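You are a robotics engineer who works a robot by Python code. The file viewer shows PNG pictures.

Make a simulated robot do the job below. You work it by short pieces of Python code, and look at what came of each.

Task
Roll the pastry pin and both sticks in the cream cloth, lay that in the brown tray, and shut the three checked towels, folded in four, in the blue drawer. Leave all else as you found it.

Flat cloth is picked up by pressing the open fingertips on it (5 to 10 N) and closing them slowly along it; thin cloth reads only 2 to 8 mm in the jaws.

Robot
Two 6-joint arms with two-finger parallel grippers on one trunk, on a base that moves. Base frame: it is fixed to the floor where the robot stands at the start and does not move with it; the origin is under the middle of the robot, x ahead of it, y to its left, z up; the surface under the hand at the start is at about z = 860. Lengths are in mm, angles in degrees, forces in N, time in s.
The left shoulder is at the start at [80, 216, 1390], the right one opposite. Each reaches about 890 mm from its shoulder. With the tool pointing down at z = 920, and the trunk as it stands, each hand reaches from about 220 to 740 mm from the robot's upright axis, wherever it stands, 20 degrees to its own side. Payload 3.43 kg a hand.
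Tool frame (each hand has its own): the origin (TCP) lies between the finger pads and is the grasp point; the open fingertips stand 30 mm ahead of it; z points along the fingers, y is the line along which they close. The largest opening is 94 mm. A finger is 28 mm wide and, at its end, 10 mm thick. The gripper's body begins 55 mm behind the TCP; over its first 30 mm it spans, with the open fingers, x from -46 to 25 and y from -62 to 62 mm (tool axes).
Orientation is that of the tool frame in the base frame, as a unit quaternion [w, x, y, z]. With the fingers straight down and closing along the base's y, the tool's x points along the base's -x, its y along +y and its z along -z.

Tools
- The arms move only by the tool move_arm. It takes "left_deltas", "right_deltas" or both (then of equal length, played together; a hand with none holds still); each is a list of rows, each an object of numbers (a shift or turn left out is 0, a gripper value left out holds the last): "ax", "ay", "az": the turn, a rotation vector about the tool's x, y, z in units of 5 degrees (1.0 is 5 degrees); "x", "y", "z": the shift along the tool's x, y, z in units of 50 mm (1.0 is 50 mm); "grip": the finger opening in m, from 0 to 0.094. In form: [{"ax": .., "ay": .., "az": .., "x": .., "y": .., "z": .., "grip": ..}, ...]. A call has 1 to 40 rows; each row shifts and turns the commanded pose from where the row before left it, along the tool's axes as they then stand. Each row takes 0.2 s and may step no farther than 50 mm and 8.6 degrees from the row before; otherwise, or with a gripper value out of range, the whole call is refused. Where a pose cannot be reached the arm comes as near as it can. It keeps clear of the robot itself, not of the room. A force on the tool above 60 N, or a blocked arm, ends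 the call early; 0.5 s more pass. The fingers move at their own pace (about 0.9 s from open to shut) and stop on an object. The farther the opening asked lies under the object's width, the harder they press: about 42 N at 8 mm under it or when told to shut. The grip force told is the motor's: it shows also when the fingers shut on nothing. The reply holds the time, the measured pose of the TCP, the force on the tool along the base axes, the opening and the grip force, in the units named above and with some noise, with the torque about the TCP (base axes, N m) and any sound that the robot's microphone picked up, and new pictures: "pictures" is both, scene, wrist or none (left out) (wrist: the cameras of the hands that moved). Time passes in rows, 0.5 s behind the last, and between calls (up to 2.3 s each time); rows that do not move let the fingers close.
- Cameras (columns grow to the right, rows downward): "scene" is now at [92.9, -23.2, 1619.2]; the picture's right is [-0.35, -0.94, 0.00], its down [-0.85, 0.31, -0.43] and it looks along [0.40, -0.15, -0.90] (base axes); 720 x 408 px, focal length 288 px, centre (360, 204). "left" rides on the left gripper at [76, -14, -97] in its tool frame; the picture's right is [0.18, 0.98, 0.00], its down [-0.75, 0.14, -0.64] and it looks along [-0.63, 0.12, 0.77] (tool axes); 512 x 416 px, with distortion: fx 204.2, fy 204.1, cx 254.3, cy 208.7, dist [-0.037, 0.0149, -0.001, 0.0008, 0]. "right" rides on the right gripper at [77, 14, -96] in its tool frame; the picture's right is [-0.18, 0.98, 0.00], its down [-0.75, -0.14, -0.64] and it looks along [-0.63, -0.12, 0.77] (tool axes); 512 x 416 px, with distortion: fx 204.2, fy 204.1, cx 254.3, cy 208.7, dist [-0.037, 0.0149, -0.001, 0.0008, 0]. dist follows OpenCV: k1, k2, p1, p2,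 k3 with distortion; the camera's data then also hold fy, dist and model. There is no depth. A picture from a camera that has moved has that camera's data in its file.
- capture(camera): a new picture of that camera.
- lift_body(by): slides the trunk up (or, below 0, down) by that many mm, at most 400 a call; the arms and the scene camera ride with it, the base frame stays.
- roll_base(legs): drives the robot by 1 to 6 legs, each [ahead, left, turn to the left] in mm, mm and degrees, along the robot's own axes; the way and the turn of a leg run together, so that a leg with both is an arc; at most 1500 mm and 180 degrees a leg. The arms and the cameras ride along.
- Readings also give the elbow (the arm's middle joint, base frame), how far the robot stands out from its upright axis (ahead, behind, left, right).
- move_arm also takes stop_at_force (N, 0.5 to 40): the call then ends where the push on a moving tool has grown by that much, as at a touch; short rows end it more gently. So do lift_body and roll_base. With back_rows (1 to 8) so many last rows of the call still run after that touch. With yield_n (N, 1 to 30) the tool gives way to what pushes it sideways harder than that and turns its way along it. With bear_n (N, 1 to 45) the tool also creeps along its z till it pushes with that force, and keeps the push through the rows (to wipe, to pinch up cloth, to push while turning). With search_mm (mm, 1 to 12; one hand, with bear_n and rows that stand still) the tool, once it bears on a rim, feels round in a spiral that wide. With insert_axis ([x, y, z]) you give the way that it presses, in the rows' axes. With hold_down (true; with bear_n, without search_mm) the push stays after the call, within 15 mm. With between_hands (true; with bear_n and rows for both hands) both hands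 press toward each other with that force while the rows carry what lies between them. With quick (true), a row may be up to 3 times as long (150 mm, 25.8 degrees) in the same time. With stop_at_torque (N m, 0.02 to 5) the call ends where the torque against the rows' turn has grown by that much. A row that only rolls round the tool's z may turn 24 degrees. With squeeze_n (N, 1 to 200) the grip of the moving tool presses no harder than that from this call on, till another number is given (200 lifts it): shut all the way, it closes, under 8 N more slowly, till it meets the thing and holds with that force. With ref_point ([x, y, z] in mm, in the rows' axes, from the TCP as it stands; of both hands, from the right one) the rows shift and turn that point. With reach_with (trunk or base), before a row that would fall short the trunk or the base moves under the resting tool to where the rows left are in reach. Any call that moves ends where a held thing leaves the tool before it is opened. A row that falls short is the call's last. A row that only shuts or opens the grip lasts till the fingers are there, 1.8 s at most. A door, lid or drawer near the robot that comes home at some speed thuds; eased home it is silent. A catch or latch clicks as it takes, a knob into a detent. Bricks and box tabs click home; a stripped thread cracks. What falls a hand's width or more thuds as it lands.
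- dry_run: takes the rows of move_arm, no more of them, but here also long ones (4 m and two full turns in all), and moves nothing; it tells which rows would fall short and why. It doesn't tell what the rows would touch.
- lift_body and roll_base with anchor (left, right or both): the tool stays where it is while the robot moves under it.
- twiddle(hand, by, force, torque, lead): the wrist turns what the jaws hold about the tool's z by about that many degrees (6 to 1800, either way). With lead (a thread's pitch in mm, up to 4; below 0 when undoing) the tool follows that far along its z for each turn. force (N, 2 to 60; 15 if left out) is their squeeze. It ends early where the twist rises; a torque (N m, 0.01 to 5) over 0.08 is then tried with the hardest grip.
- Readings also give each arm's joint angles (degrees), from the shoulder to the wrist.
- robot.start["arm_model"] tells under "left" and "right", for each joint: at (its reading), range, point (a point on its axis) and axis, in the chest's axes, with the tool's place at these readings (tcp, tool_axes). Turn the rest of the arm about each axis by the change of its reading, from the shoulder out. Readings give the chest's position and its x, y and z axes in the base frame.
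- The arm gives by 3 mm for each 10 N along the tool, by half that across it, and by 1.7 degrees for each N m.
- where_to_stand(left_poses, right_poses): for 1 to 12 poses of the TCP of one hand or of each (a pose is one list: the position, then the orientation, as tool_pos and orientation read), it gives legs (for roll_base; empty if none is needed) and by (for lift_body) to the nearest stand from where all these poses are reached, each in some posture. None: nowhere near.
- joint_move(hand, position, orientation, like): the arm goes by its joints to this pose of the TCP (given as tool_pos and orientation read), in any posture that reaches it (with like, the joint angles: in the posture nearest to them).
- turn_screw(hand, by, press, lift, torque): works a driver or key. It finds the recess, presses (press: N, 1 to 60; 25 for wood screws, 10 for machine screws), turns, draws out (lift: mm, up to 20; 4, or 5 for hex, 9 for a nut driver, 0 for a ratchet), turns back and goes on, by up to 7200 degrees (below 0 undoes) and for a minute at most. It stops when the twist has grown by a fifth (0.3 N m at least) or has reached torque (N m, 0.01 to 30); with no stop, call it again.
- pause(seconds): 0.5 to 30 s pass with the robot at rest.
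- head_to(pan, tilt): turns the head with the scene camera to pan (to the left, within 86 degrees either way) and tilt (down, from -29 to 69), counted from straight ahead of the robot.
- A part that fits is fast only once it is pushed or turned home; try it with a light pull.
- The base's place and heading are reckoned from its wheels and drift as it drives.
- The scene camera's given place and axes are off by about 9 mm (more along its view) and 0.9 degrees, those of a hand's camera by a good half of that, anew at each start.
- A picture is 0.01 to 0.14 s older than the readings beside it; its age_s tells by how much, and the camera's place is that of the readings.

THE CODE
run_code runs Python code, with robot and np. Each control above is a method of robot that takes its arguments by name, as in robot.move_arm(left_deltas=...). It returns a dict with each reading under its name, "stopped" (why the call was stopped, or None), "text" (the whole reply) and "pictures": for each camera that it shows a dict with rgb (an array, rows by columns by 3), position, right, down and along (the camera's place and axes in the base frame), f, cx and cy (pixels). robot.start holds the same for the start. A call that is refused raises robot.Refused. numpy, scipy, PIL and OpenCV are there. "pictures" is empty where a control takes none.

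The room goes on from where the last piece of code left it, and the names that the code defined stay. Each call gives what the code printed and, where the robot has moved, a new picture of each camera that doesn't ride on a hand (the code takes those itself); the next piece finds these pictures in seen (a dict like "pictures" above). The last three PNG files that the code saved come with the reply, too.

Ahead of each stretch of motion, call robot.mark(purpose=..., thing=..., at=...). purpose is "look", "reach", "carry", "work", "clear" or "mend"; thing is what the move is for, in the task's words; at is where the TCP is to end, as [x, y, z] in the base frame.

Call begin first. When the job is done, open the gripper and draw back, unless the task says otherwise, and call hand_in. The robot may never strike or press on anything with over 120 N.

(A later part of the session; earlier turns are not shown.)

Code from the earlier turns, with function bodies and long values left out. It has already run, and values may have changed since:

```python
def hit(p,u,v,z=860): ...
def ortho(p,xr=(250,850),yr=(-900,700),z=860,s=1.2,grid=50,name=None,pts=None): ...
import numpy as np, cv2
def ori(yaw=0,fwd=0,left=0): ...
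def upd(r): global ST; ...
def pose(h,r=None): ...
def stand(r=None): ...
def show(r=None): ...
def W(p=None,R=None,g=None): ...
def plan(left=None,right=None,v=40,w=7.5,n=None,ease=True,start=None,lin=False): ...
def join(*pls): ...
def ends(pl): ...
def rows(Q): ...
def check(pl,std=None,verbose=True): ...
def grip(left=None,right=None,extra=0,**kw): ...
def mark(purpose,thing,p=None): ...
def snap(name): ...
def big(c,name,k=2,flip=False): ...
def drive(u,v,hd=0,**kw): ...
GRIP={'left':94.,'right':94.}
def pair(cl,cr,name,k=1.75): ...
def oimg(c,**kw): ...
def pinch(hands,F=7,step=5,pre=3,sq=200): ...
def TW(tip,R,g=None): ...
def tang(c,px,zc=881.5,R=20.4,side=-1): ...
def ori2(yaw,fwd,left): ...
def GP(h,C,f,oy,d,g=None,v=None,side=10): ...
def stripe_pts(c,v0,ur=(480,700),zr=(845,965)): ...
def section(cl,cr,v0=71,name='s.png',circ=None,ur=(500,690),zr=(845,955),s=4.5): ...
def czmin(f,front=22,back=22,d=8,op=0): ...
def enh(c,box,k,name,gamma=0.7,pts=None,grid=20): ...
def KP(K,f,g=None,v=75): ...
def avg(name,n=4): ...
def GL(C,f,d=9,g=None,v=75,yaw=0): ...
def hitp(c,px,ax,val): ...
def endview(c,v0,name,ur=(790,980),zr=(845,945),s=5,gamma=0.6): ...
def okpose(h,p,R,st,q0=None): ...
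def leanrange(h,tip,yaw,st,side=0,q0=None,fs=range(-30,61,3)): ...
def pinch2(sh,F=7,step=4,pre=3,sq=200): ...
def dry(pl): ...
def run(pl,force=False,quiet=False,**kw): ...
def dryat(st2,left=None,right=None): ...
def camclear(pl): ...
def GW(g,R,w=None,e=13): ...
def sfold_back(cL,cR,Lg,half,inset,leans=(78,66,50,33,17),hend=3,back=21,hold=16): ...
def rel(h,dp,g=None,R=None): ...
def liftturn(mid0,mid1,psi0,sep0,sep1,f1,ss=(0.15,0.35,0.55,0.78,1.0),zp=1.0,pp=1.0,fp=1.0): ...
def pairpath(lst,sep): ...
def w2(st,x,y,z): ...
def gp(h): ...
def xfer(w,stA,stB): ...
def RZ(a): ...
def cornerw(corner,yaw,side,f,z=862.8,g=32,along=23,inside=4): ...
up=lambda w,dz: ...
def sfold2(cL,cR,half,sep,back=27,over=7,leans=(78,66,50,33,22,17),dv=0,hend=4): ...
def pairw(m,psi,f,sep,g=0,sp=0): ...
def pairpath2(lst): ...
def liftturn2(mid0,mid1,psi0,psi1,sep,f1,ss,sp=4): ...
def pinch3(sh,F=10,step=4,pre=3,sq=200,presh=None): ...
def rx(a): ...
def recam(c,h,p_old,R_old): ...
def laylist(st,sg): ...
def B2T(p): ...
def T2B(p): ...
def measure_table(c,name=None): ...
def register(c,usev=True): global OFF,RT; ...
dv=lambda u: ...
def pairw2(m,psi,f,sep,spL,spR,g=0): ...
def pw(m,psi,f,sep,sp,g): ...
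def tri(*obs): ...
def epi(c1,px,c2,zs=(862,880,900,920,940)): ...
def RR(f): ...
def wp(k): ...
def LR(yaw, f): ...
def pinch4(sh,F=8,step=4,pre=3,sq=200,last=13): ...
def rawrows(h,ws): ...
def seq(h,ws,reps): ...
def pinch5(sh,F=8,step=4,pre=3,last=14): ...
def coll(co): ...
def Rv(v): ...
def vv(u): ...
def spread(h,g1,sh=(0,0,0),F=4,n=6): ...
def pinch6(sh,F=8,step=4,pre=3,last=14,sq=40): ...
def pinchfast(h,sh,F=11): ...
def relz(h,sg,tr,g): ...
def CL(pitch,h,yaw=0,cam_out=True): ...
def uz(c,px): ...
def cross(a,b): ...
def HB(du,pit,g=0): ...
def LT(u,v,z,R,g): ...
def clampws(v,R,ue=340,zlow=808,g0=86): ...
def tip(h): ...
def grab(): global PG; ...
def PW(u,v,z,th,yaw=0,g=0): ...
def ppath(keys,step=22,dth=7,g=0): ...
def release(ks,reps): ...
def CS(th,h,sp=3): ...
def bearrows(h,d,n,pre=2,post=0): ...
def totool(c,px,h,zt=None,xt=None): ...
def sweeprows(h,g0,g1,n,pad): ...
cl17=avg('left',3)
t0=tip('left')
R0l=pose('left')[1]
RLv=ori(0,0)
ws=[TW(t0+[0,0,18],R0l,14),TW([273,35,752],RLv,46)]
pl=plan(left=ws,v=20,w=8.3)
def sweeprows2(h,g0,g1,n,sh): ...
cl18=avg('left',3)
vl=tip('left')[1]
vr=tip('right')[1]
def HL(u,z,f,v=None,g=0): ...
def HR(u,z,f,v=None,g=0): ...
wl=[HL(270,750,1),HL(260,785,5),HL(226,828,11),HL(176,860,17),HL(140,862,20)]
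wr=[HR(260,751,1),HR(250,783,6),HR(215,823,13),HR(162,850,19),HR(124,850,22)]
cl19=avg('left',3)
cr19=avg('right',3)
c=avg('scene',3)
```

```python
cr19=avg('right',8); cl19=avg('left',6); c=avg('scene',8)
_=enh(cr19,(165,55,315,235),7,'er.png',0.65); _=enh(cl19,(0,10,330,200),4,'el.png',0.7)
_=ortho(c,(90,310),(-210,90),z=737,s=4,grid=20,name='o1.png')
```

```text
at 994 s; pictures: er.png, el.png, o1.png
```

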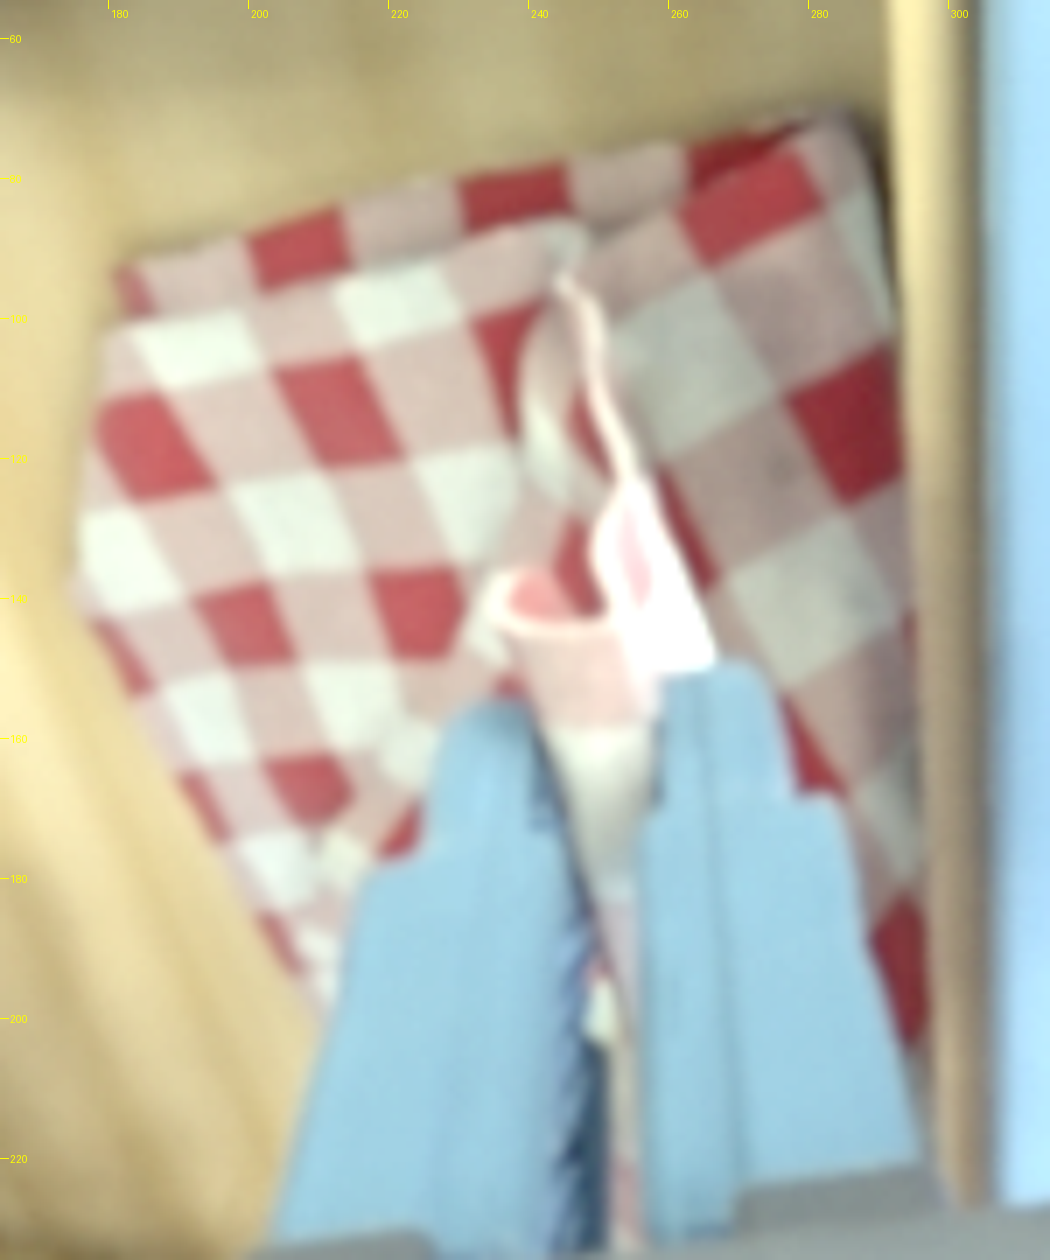

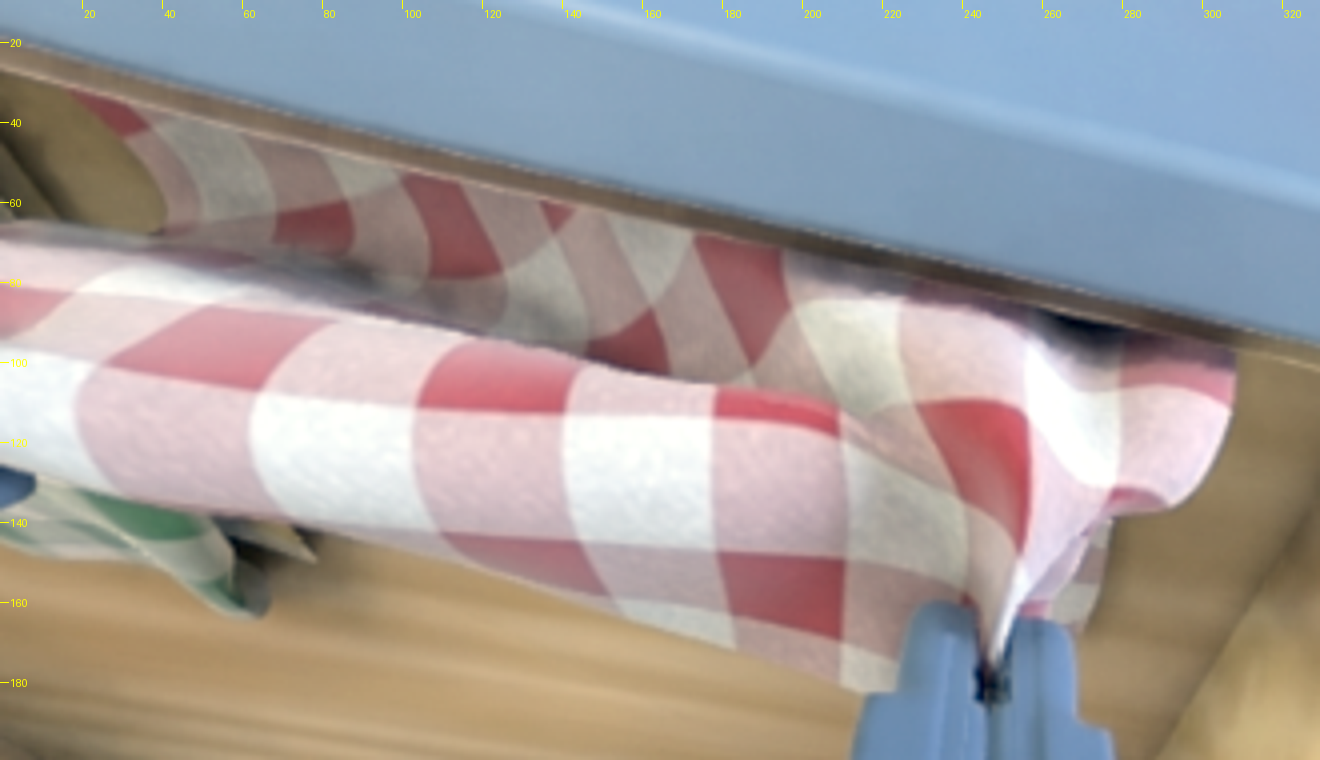

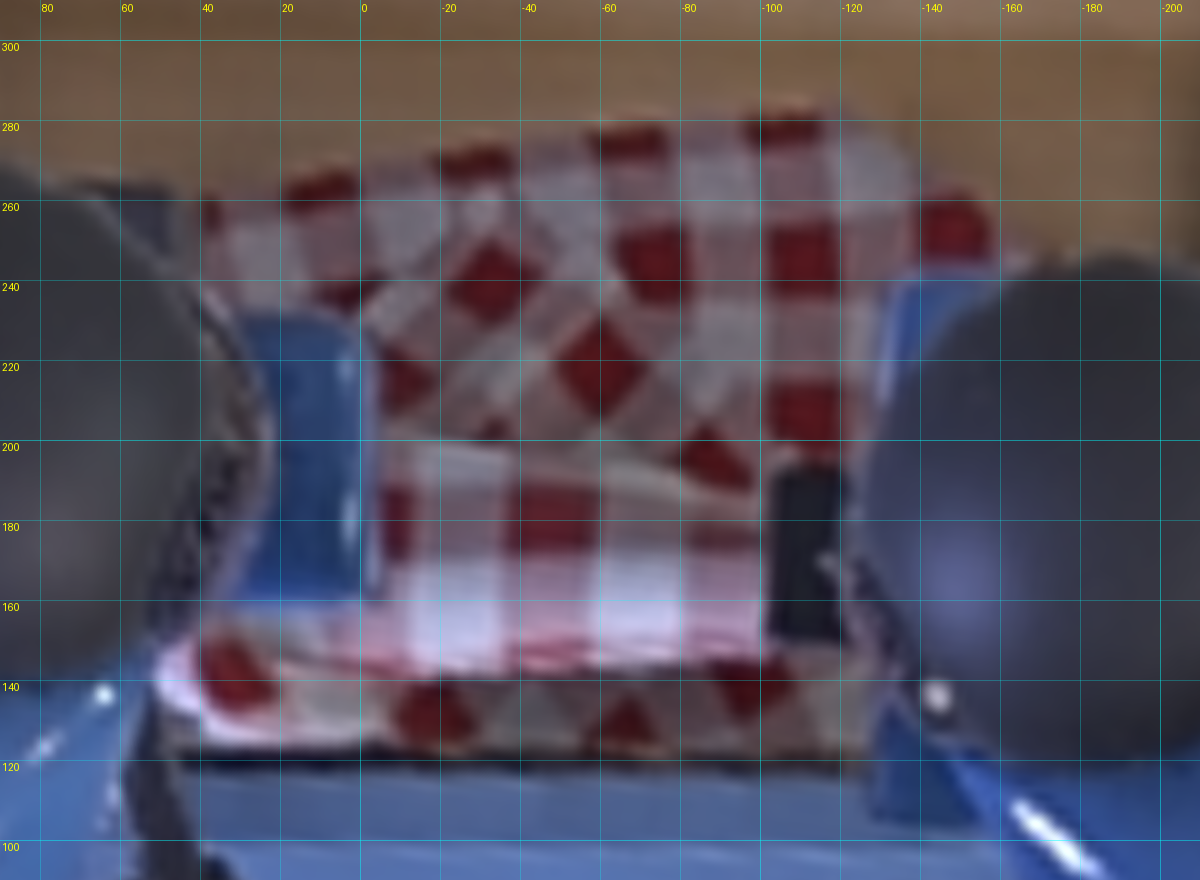

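```python
mark('mend','red checked towel',[480,21,1300])
upd(robot.lift_body(by=160)); show()
print(tip('left'),tip('right'))
wl=[HL(200,1075,34),HL(290,1165,50),HL(400,1250,63),HL(520,1290,70)]
wr=[HR(192,1068,36),HR(286,1160,52),HR(398,1246,66),HR(518,1286,73)]
pl=plan(left=wl,right=wr,v=35,w=7); print(len(pl['left']))
run(pl)
c=avg('scene',4); big(c,'s.png',2)
cl20=avg('left',3); cr20=avg('right',3); _=pair(cl20,cr20,'p.png')
```

```text
left p [ 130.3   21.1 1044.5] z [ 0.34  0.   -0.94] y [0. 1. 0.] w 4.3 gf 41.2 F [ 1.3 -0.5 -3.1] q [-26 -14 128  -9 -97  24]
right p [ 113.8 -143.4 1033.9] z [ 0.31  0.03 -0.95] y [-0.95  0.   -0.31] w 10.3 gf 36.4 F [ 1.5  0.1 -3.1] q [-34 -13 126  -9 -97 -58]
stand [-246.4  -82.    -0.1 1500.2] t 996.7 stopped None []
[ 140.44639483   21.17420726 1016.26500091] [ 123.06848226 -142.44210224 1005.39063554]
16
 check left rows 15 err 0.0@13 min [-26. -14. 100. -17. -97.  12.] max [-13.  29. 132.  -9. -60.  24.] dq 6 elbow zmin 1136 lowest 1011.8
 check right rows 15 err 0.0@13 min [-34. -13.  97. -19. -97. -75.] max [-18.  30. 130.  -9. -60. -58.] dq 6 elbow zmin 1136 lowest 1001.9
left p [ 491.7   22.6 1300.9] z [ 0.94  0.   -0.34] y [-0.  1. -0.] w 4.1 gf 42.0 F [ 1.5  0.1 -3. ] q [-13  29 100 -15 -60  12]
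right p [ 489.2 -142.2 1297.9] z [ 0.94  0.03 -0.35] y [-0.35 -0.   -0.94] w 10.1 gf 35.0 F [-0.1 -0.4 -6.5] q [-18  30  98 -17 -60 -75]
stand [-246.2  -82.1   -0.1 1500.2] t 1000.9 stopped None ["left joints allow a turn about the tool's z of: [180.0, -160.0]", "right joints allow a turn about the tool's z of: [240.0, -90.0]"]
at 1002 s; pictures: scene, s.png, p.png
```

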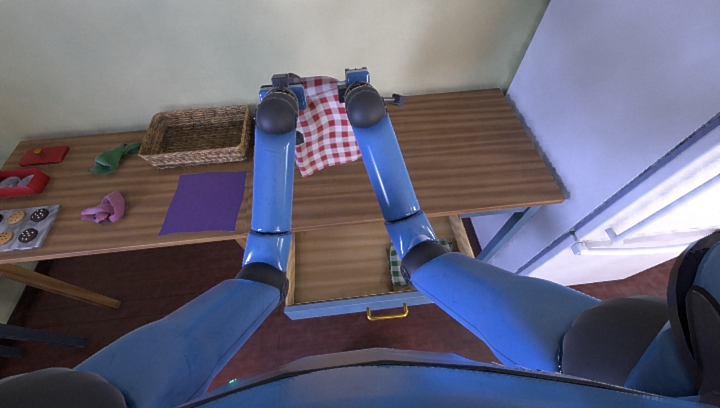

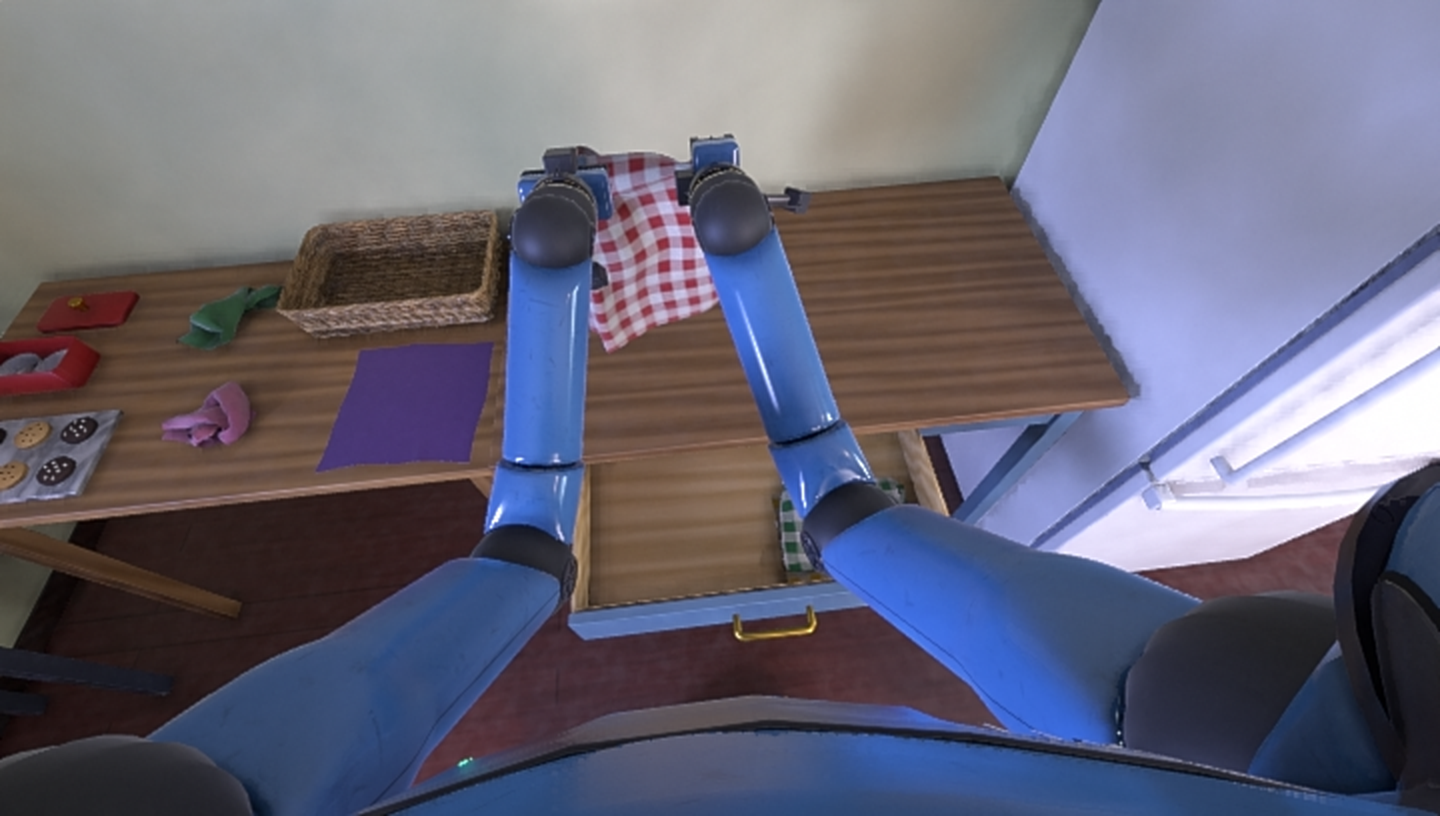

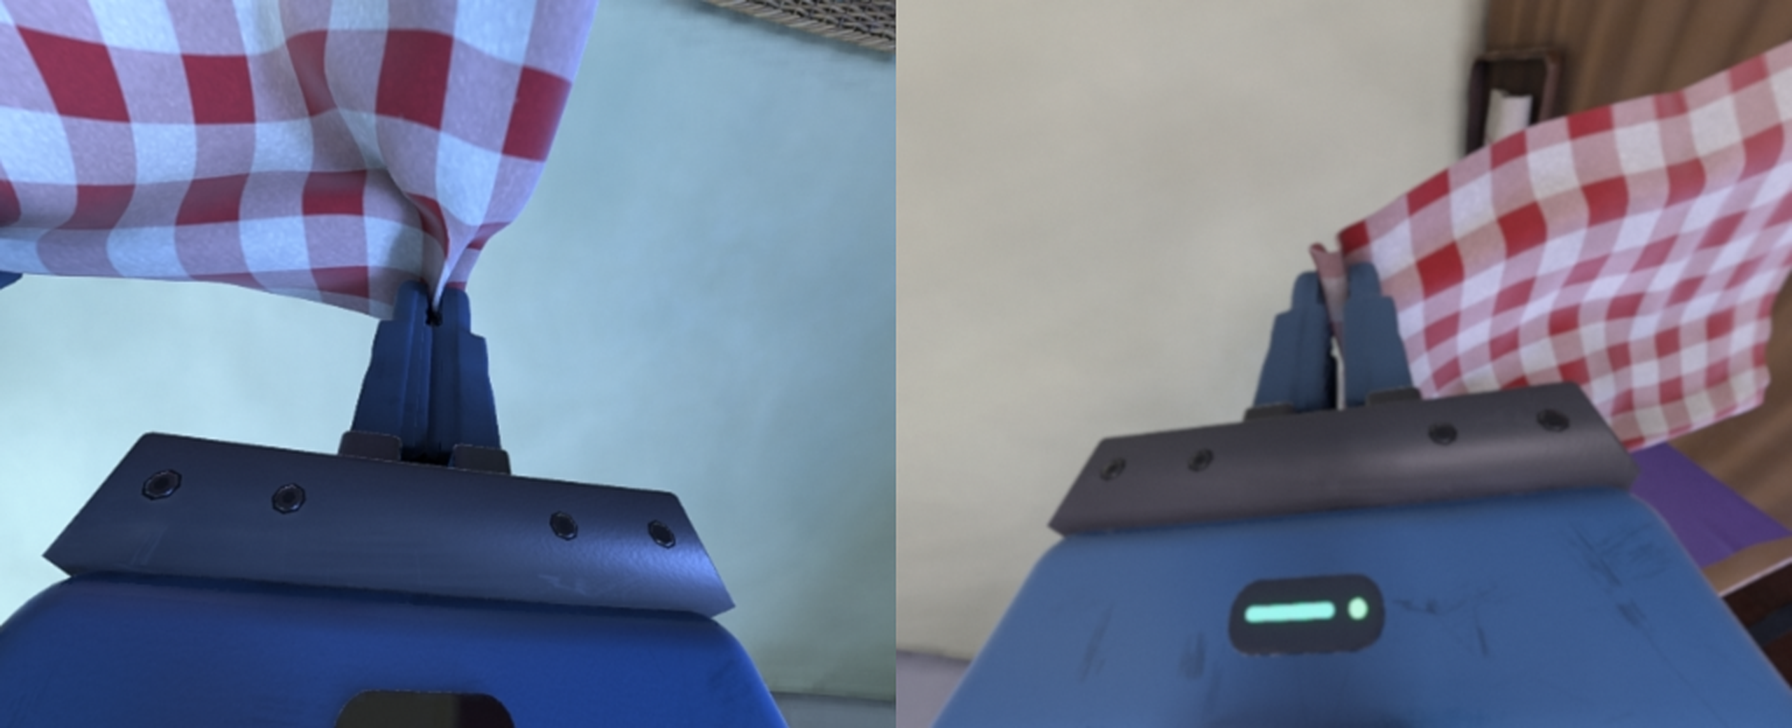

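```python
_=enh(c,(270,65,400,190),8,'e.png',0.8,grid=10)
for px in ((305,176),(296,165),(358,153),(330,162)): print(px,[hitp(c,px,0,u_).tolist() for u_ in (490,520,550)])
print(tip('left'),tip('right'))
```

```text
(305, 176) [[490.0, 40.0, 954.0], [520.0, 46.0, 916.0], [550.0, 52.0, 879.0]]
(296, 165) [[490.0, 59.0, 1015.0], [520.0, 66.0, 981.0], [550.0, 73.0, 946.0]]
(358, 153) [[490.0, -146.0, 1043.0], [520.0, -149.0, 1010.0], [550.0, -152.0, 977.0]]
(330, 162) [[490.0, -52.0, 1013.0], [520.0, -51.0, 978.0], [550.0, -49.0, 944.0]]
[ 519.86092117   22.67904101 1290.6452083 ] [ 517.30544849 -141.18122711 1287.43495912]
at 1002 s; pictures: e.png
```

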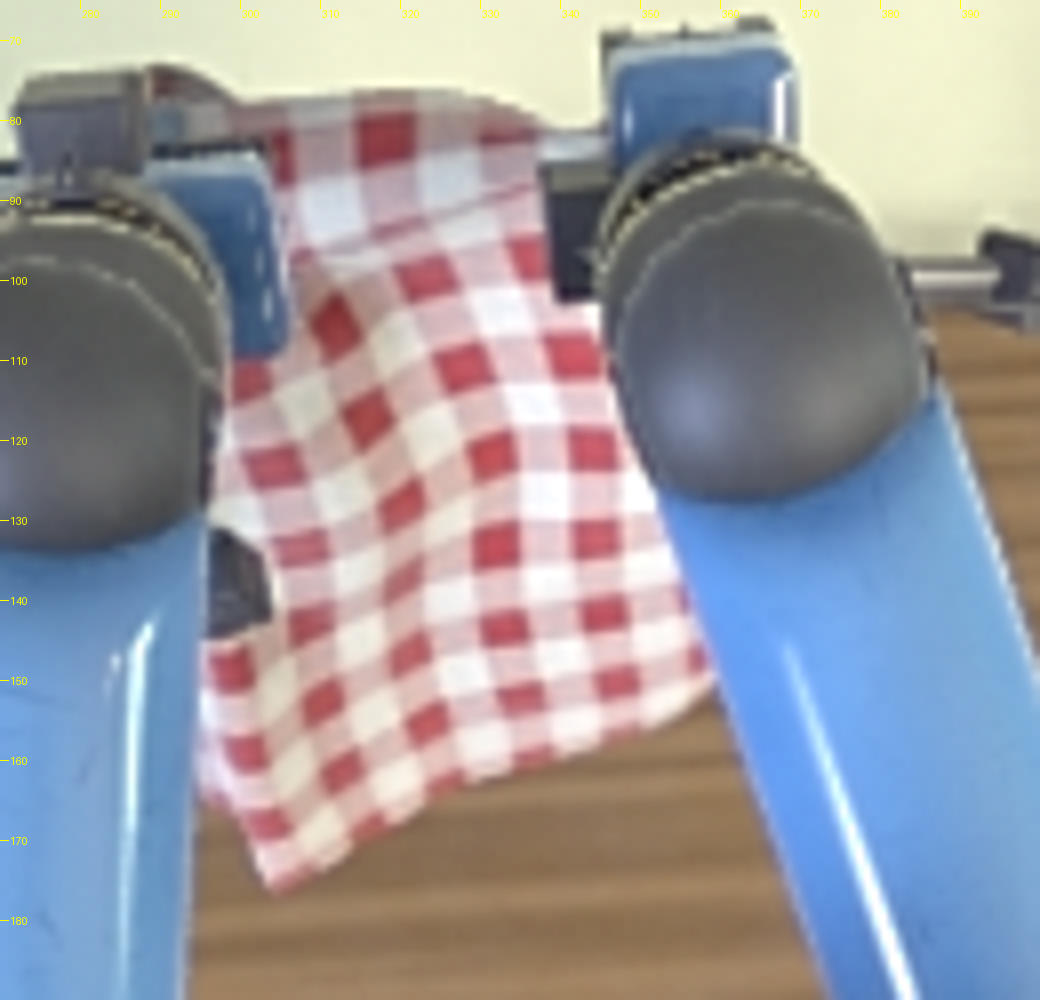

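```python
K=[(590,-110,1292,70),(630,-200,1278,70),(642,-182,1236,70),(660,-105,1196,70),(660,-66,1164,70),(620,-60,1132,70),(530,-60,1052,69),(440,-60,968,68),(372,-60,910,66),(338,-60,882,65)]
dU=[-2,0,4,8,12,16,20,22,23,23]
wl=[HL(u,z,f,v) for (u,v,z,f) in K]
wr=[HR(u+d,z-4,f+3,v-165) for (u,v,z,f),d in zip(K,dU)]
reps=[4,3,2,3,2,2,4,4,3,3]
pl={'left':seq('left',wl,reps),'right':seq('right',wr,reps)}
print(len(pl['left']),camclear(pl))
mark('mend','red checked towel',wl[-1][0])
run(pl)
c=avg('scene',4); big(c,'s.png',2)
_=ortho(c,(280,780),(-380,120),z=864,s=2.2,grid=50,name='o.png')
cl20=avg('left',3); cr20=avg('right',3); _=pair(cl20,cr20,'p.png')
```

```text
31 97.32946894140707
Traceback (most recent call last):
  File "code367", line 9, in <module>
    run(pl)
    ~~~^^^^
  File "code95", line 6, in run
    raise RuntimeError('dry: '+d['text'][:700])
RuntimeError: dry: left hand would fall short: row 9 (row 9: the arm is stretched; short by 24.0 mm and 0.0 degrees; another posture of the arm reaches the last pose; with reach_with the robot looks for a place from which the rows are in reach)
at 1002 s; pictures: scene
```

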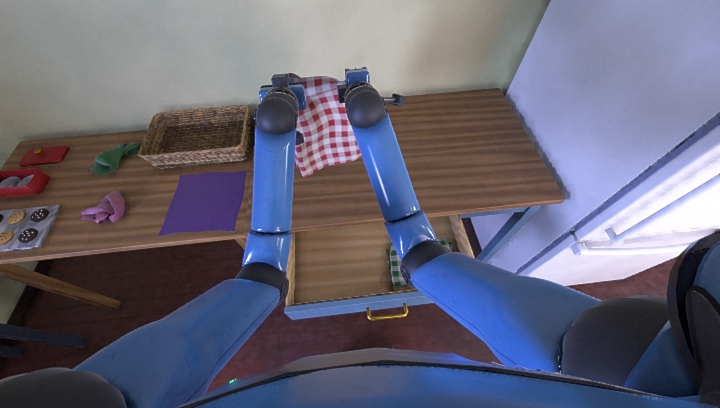

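```python
K=[(580,-100,1292,72),(615,-180,1278,74),(625,-168,1238,74),(648,-100,1197,74),(655,-64,1164,74),(618,-60,1132,72),(530,-60,1052,70),(440,-60,968,68),(372,-60,910,66),(338,-60,882,65)]
wl=[HL(u,z,f,v) for (u,v,z,f) in K]
wr=[HR(u+d,z-4,f+3,v-165) for (u,v,z,f),d in zip(K,dU)]
pl={'left':seq('left',wl,reps),'right':seq('right',wr,reps)}
mark('mend','red checked towel',wl[-1][0])
run(pl)
c=avg('scene',4); big(c,'s.png',2)
_=ortho(c,(280,780),(-380,120),z=864,s=2.2,grid=50,name='o.png')
cl20=avg('left',3); cr20=avg('right',3); _=pair(cl20,cr20,'p.png')
```

```text
check left rows 30 err 0.2@14 min [-34.   6.  18. -81. -60.  12.] max [-13.  58. 100. -15. -18.  95.] dq 22 elbow zmin 1144 lowest 845.0
 check right rows 30 err 0.2@27 min [ -18.    1.   36.  -73.  -60. -100.] max [  6.  49.  98.  11.  -9. -12.] dq 11 elbow zmin 1139 lowest 858.2
left p [309.3 -59.1 896.1] z [ 0.91  0.   -0.42] y [0. 1. 0.] w 4.3 gf 41.7 F [3.6 0.1 1.8] q [-34   6  61 -80 -31  94]
right p [ 334.1 -224.9  890.9] z [ 0.9   0.04 -0.43] y [-0.43  0.01 -0.9 ] w 10.1 gf 35.1 F [ 0.1  1.5 -5.6] q [-12   1  65 -74  -8 -11]
stand [-246.8  -82.1   -0.1 1500.3] t 1008.3 stopped None ["left joints allow a turn about the tool's z of: [260.0, -80.0]", "right joints allow a turn about the tool's z of: [180.0, -160.0]"]
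at 1008 s; pictures: scene, s.png, o.png, p.png
```

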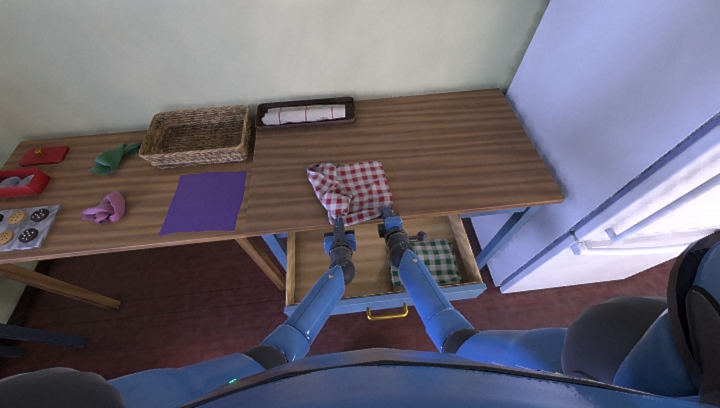

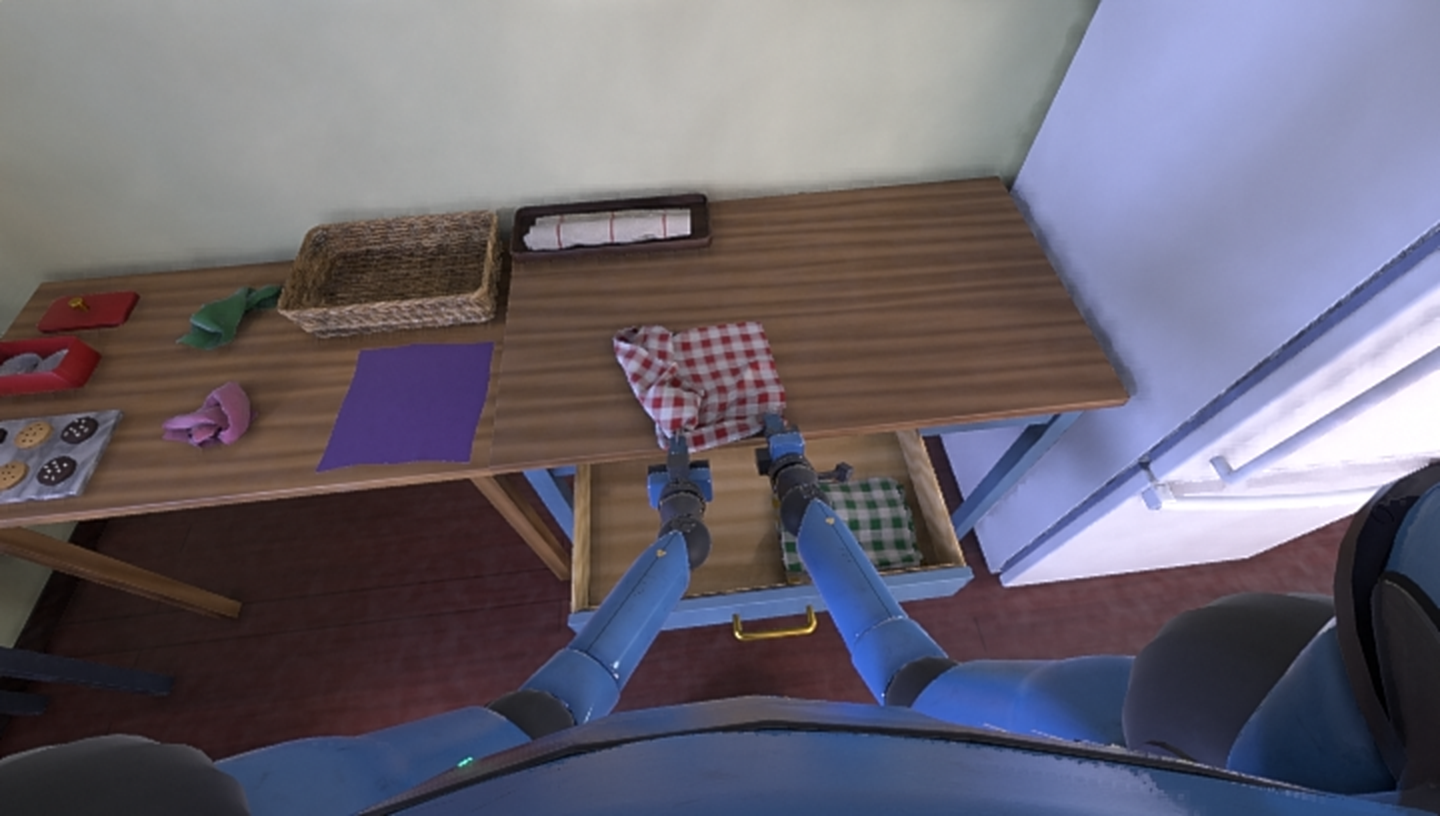

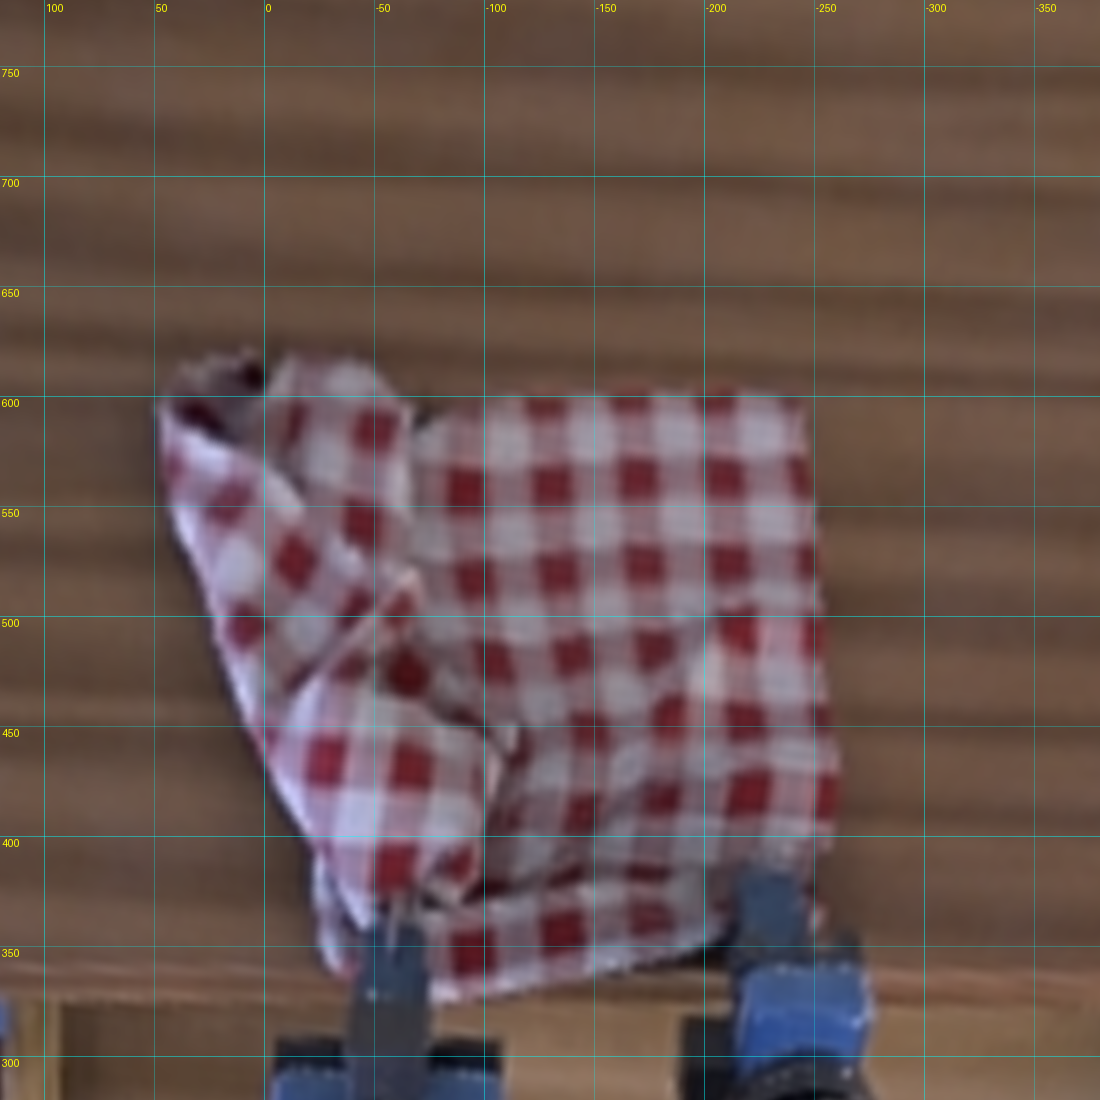

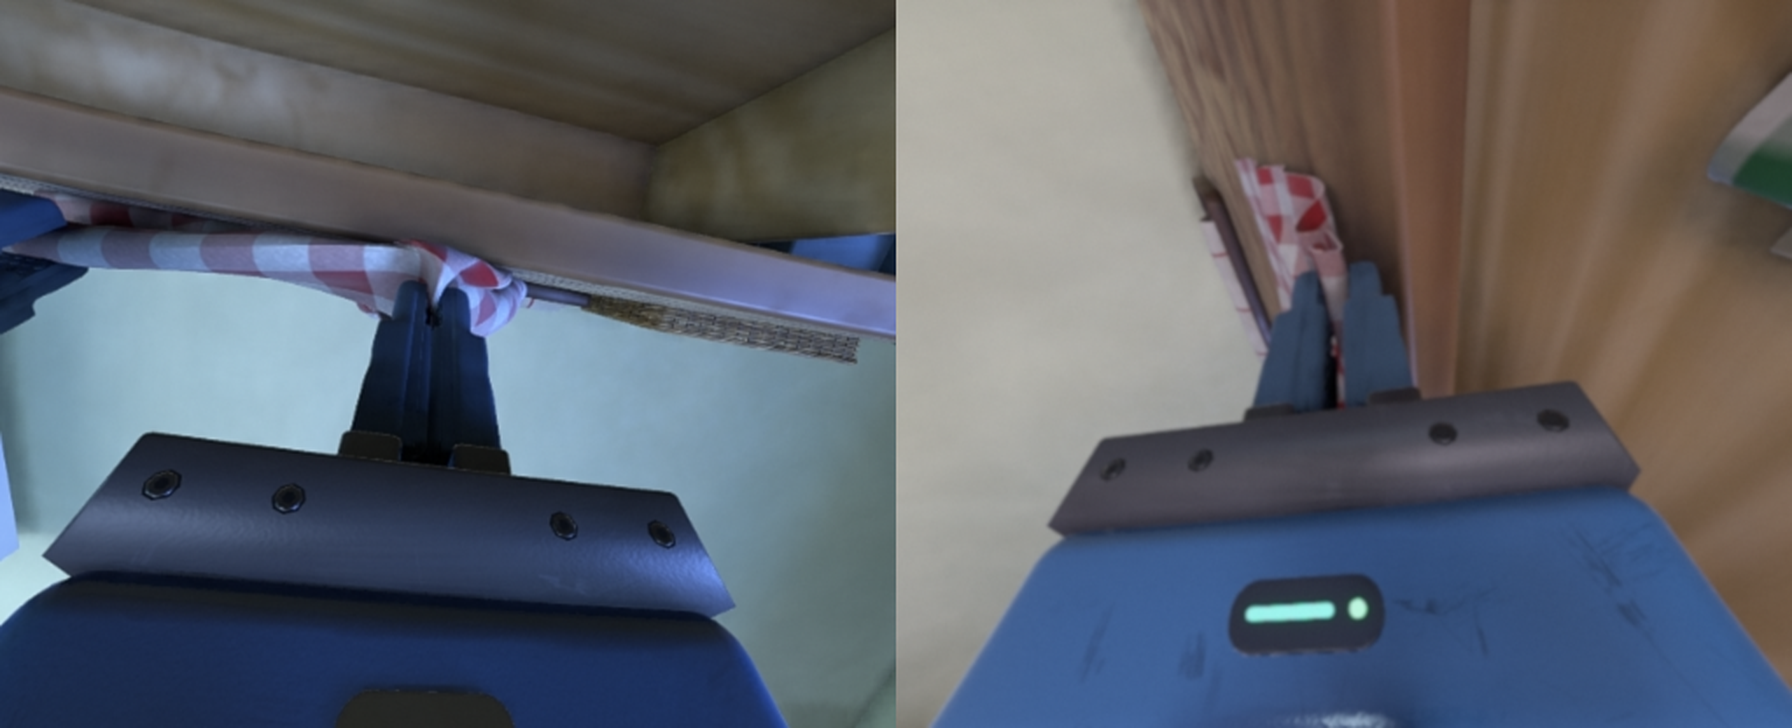

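```python
import inspect
cs=avg('scene',6); cl=avg('left',4); cr=avg('right',4)
big(cs,'a.png',2)
_=ortho(cs,(250,750),(-450,250),z=862,s=2,grid=50,name='b.png')
pair(cl,cr,'c.png')
show(); print(stand(), tip('left'), tip('right'), GRIP)
```

```text
left p [309.3 -59.1 896.1] z [ 0.91  0.   -0.42] y [0. 1. 0.] w 4.3 gf 41.7 F [3.6 0.1 1.8] q [-34   6  61 -80 -31  94]
right p [ 334.1 -224.9  890.9] z [ 0.9   0.04 -0.43] y [-0.43  0.01 -0.9 ] w 10.1 gf 35.1 F [ 0.1  1.5 -5.6] q [-12   1  65 -74  -8 -11]
stand [-246.8  -82.1   -0.1 1500.3] t 1008.3 stopped None ["left joints allow a turn about the tool's z of: [260.0, -80.0]", "right joints allow a turn about the tool's z of: [180.0, -160.0]"]
(np.float64(-246.78093449954727), np.float64(-82.09491859765839), np.float64(-0.052642600185009464), np.float64(1500.2999999999997)) [336.50690375 -59.07017046 883.41028778] [ 361.20542117 -223.63456491  878.01357209] {'left': 0.0, 'right': 0.0}
at 1008 s; pictures: a.png, b.png, c.png
```

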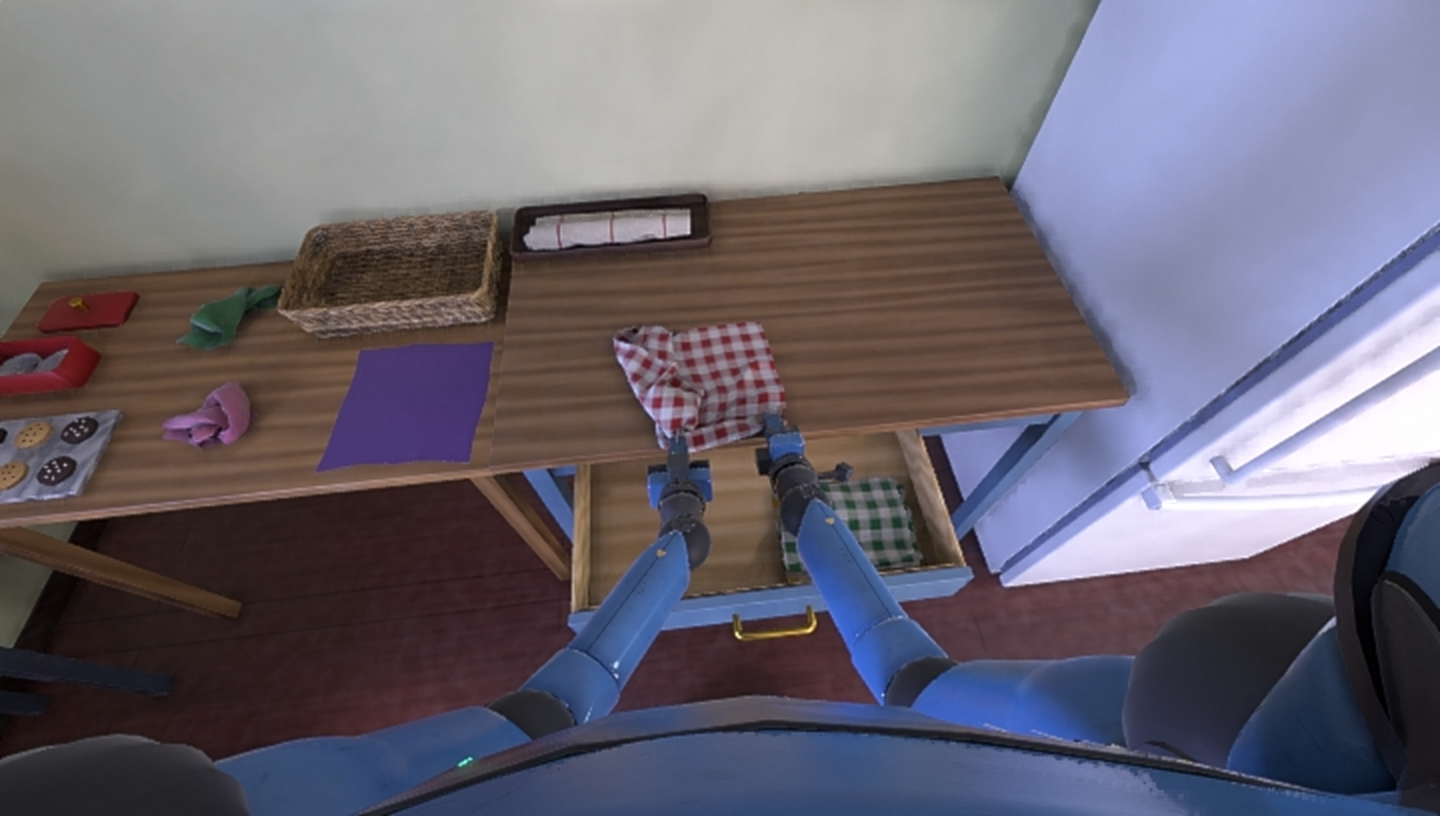

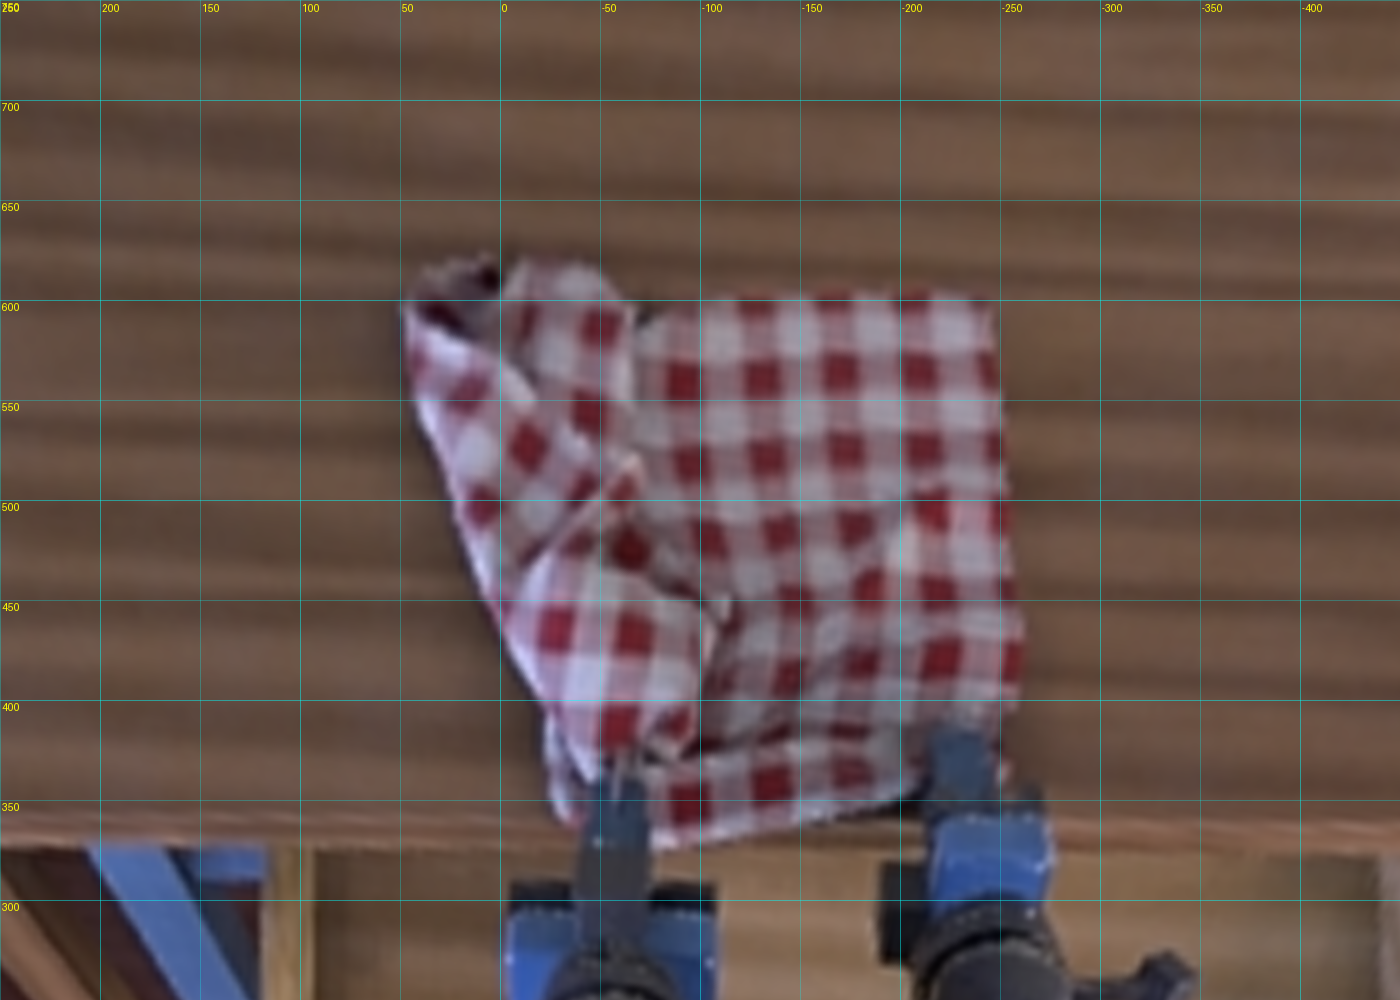

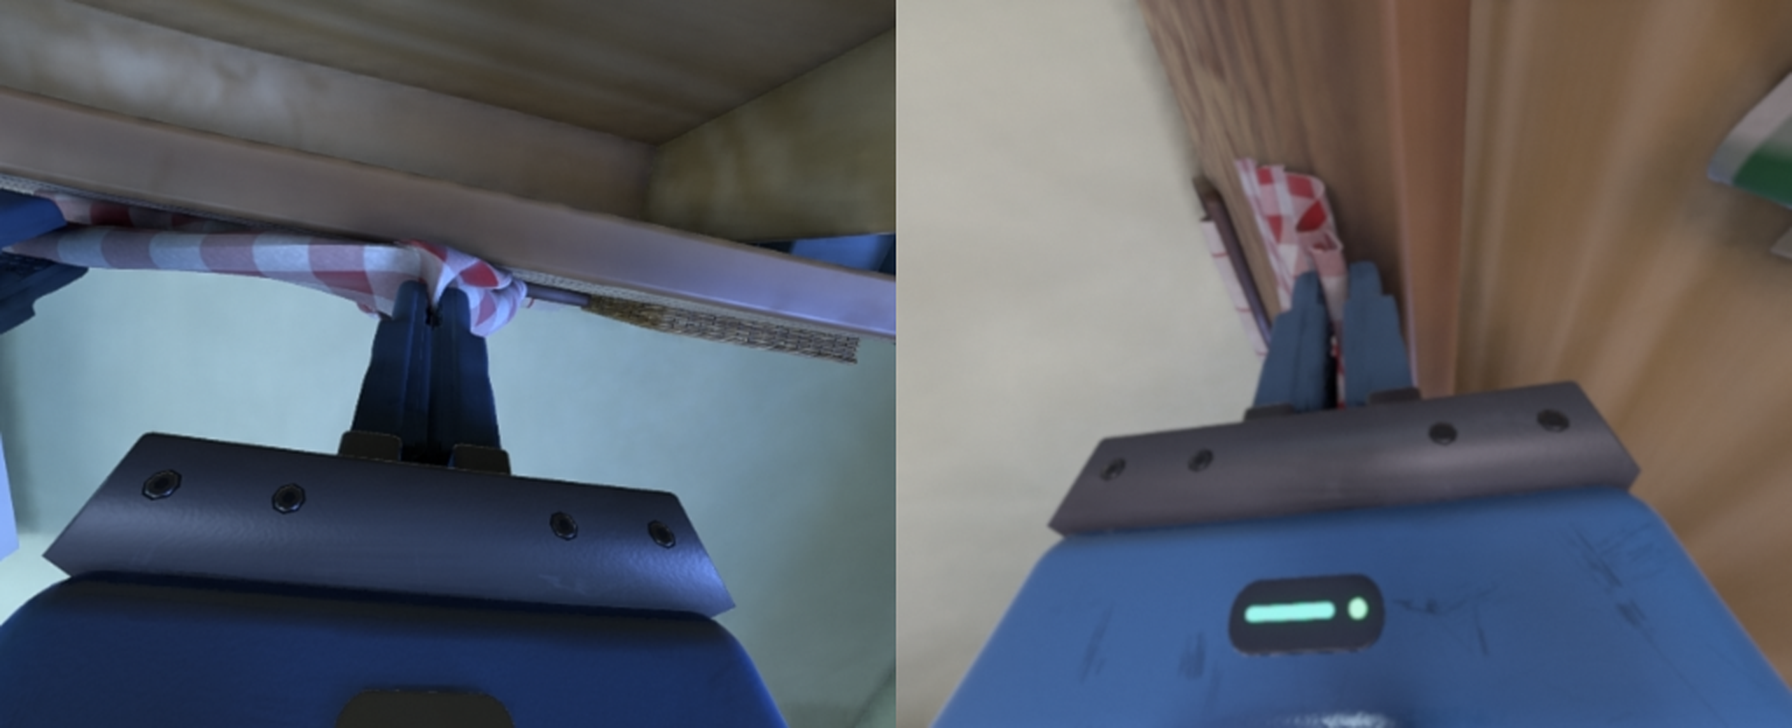

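```python
_=enh(cl,(0,90,330,220),5,'a.png',0.6,grid=20)
_=enh(cs,(295,150,410,240),12,'b.png',0.8,grid=10)
_=enh(cr,(170,70,310,200),8,'c.png',0.8,grid=20)
print(cl['position'],cr['position'],cs['position'])
```

```text
[195.98957832 -66.79555185 865.99143604] [ 239.91119126 -301.37482244  919.08214449] [-142.89091465  -86.67402132 1738.79266561]
at 1008 s; pictures: a.png, b.png, c.png
```

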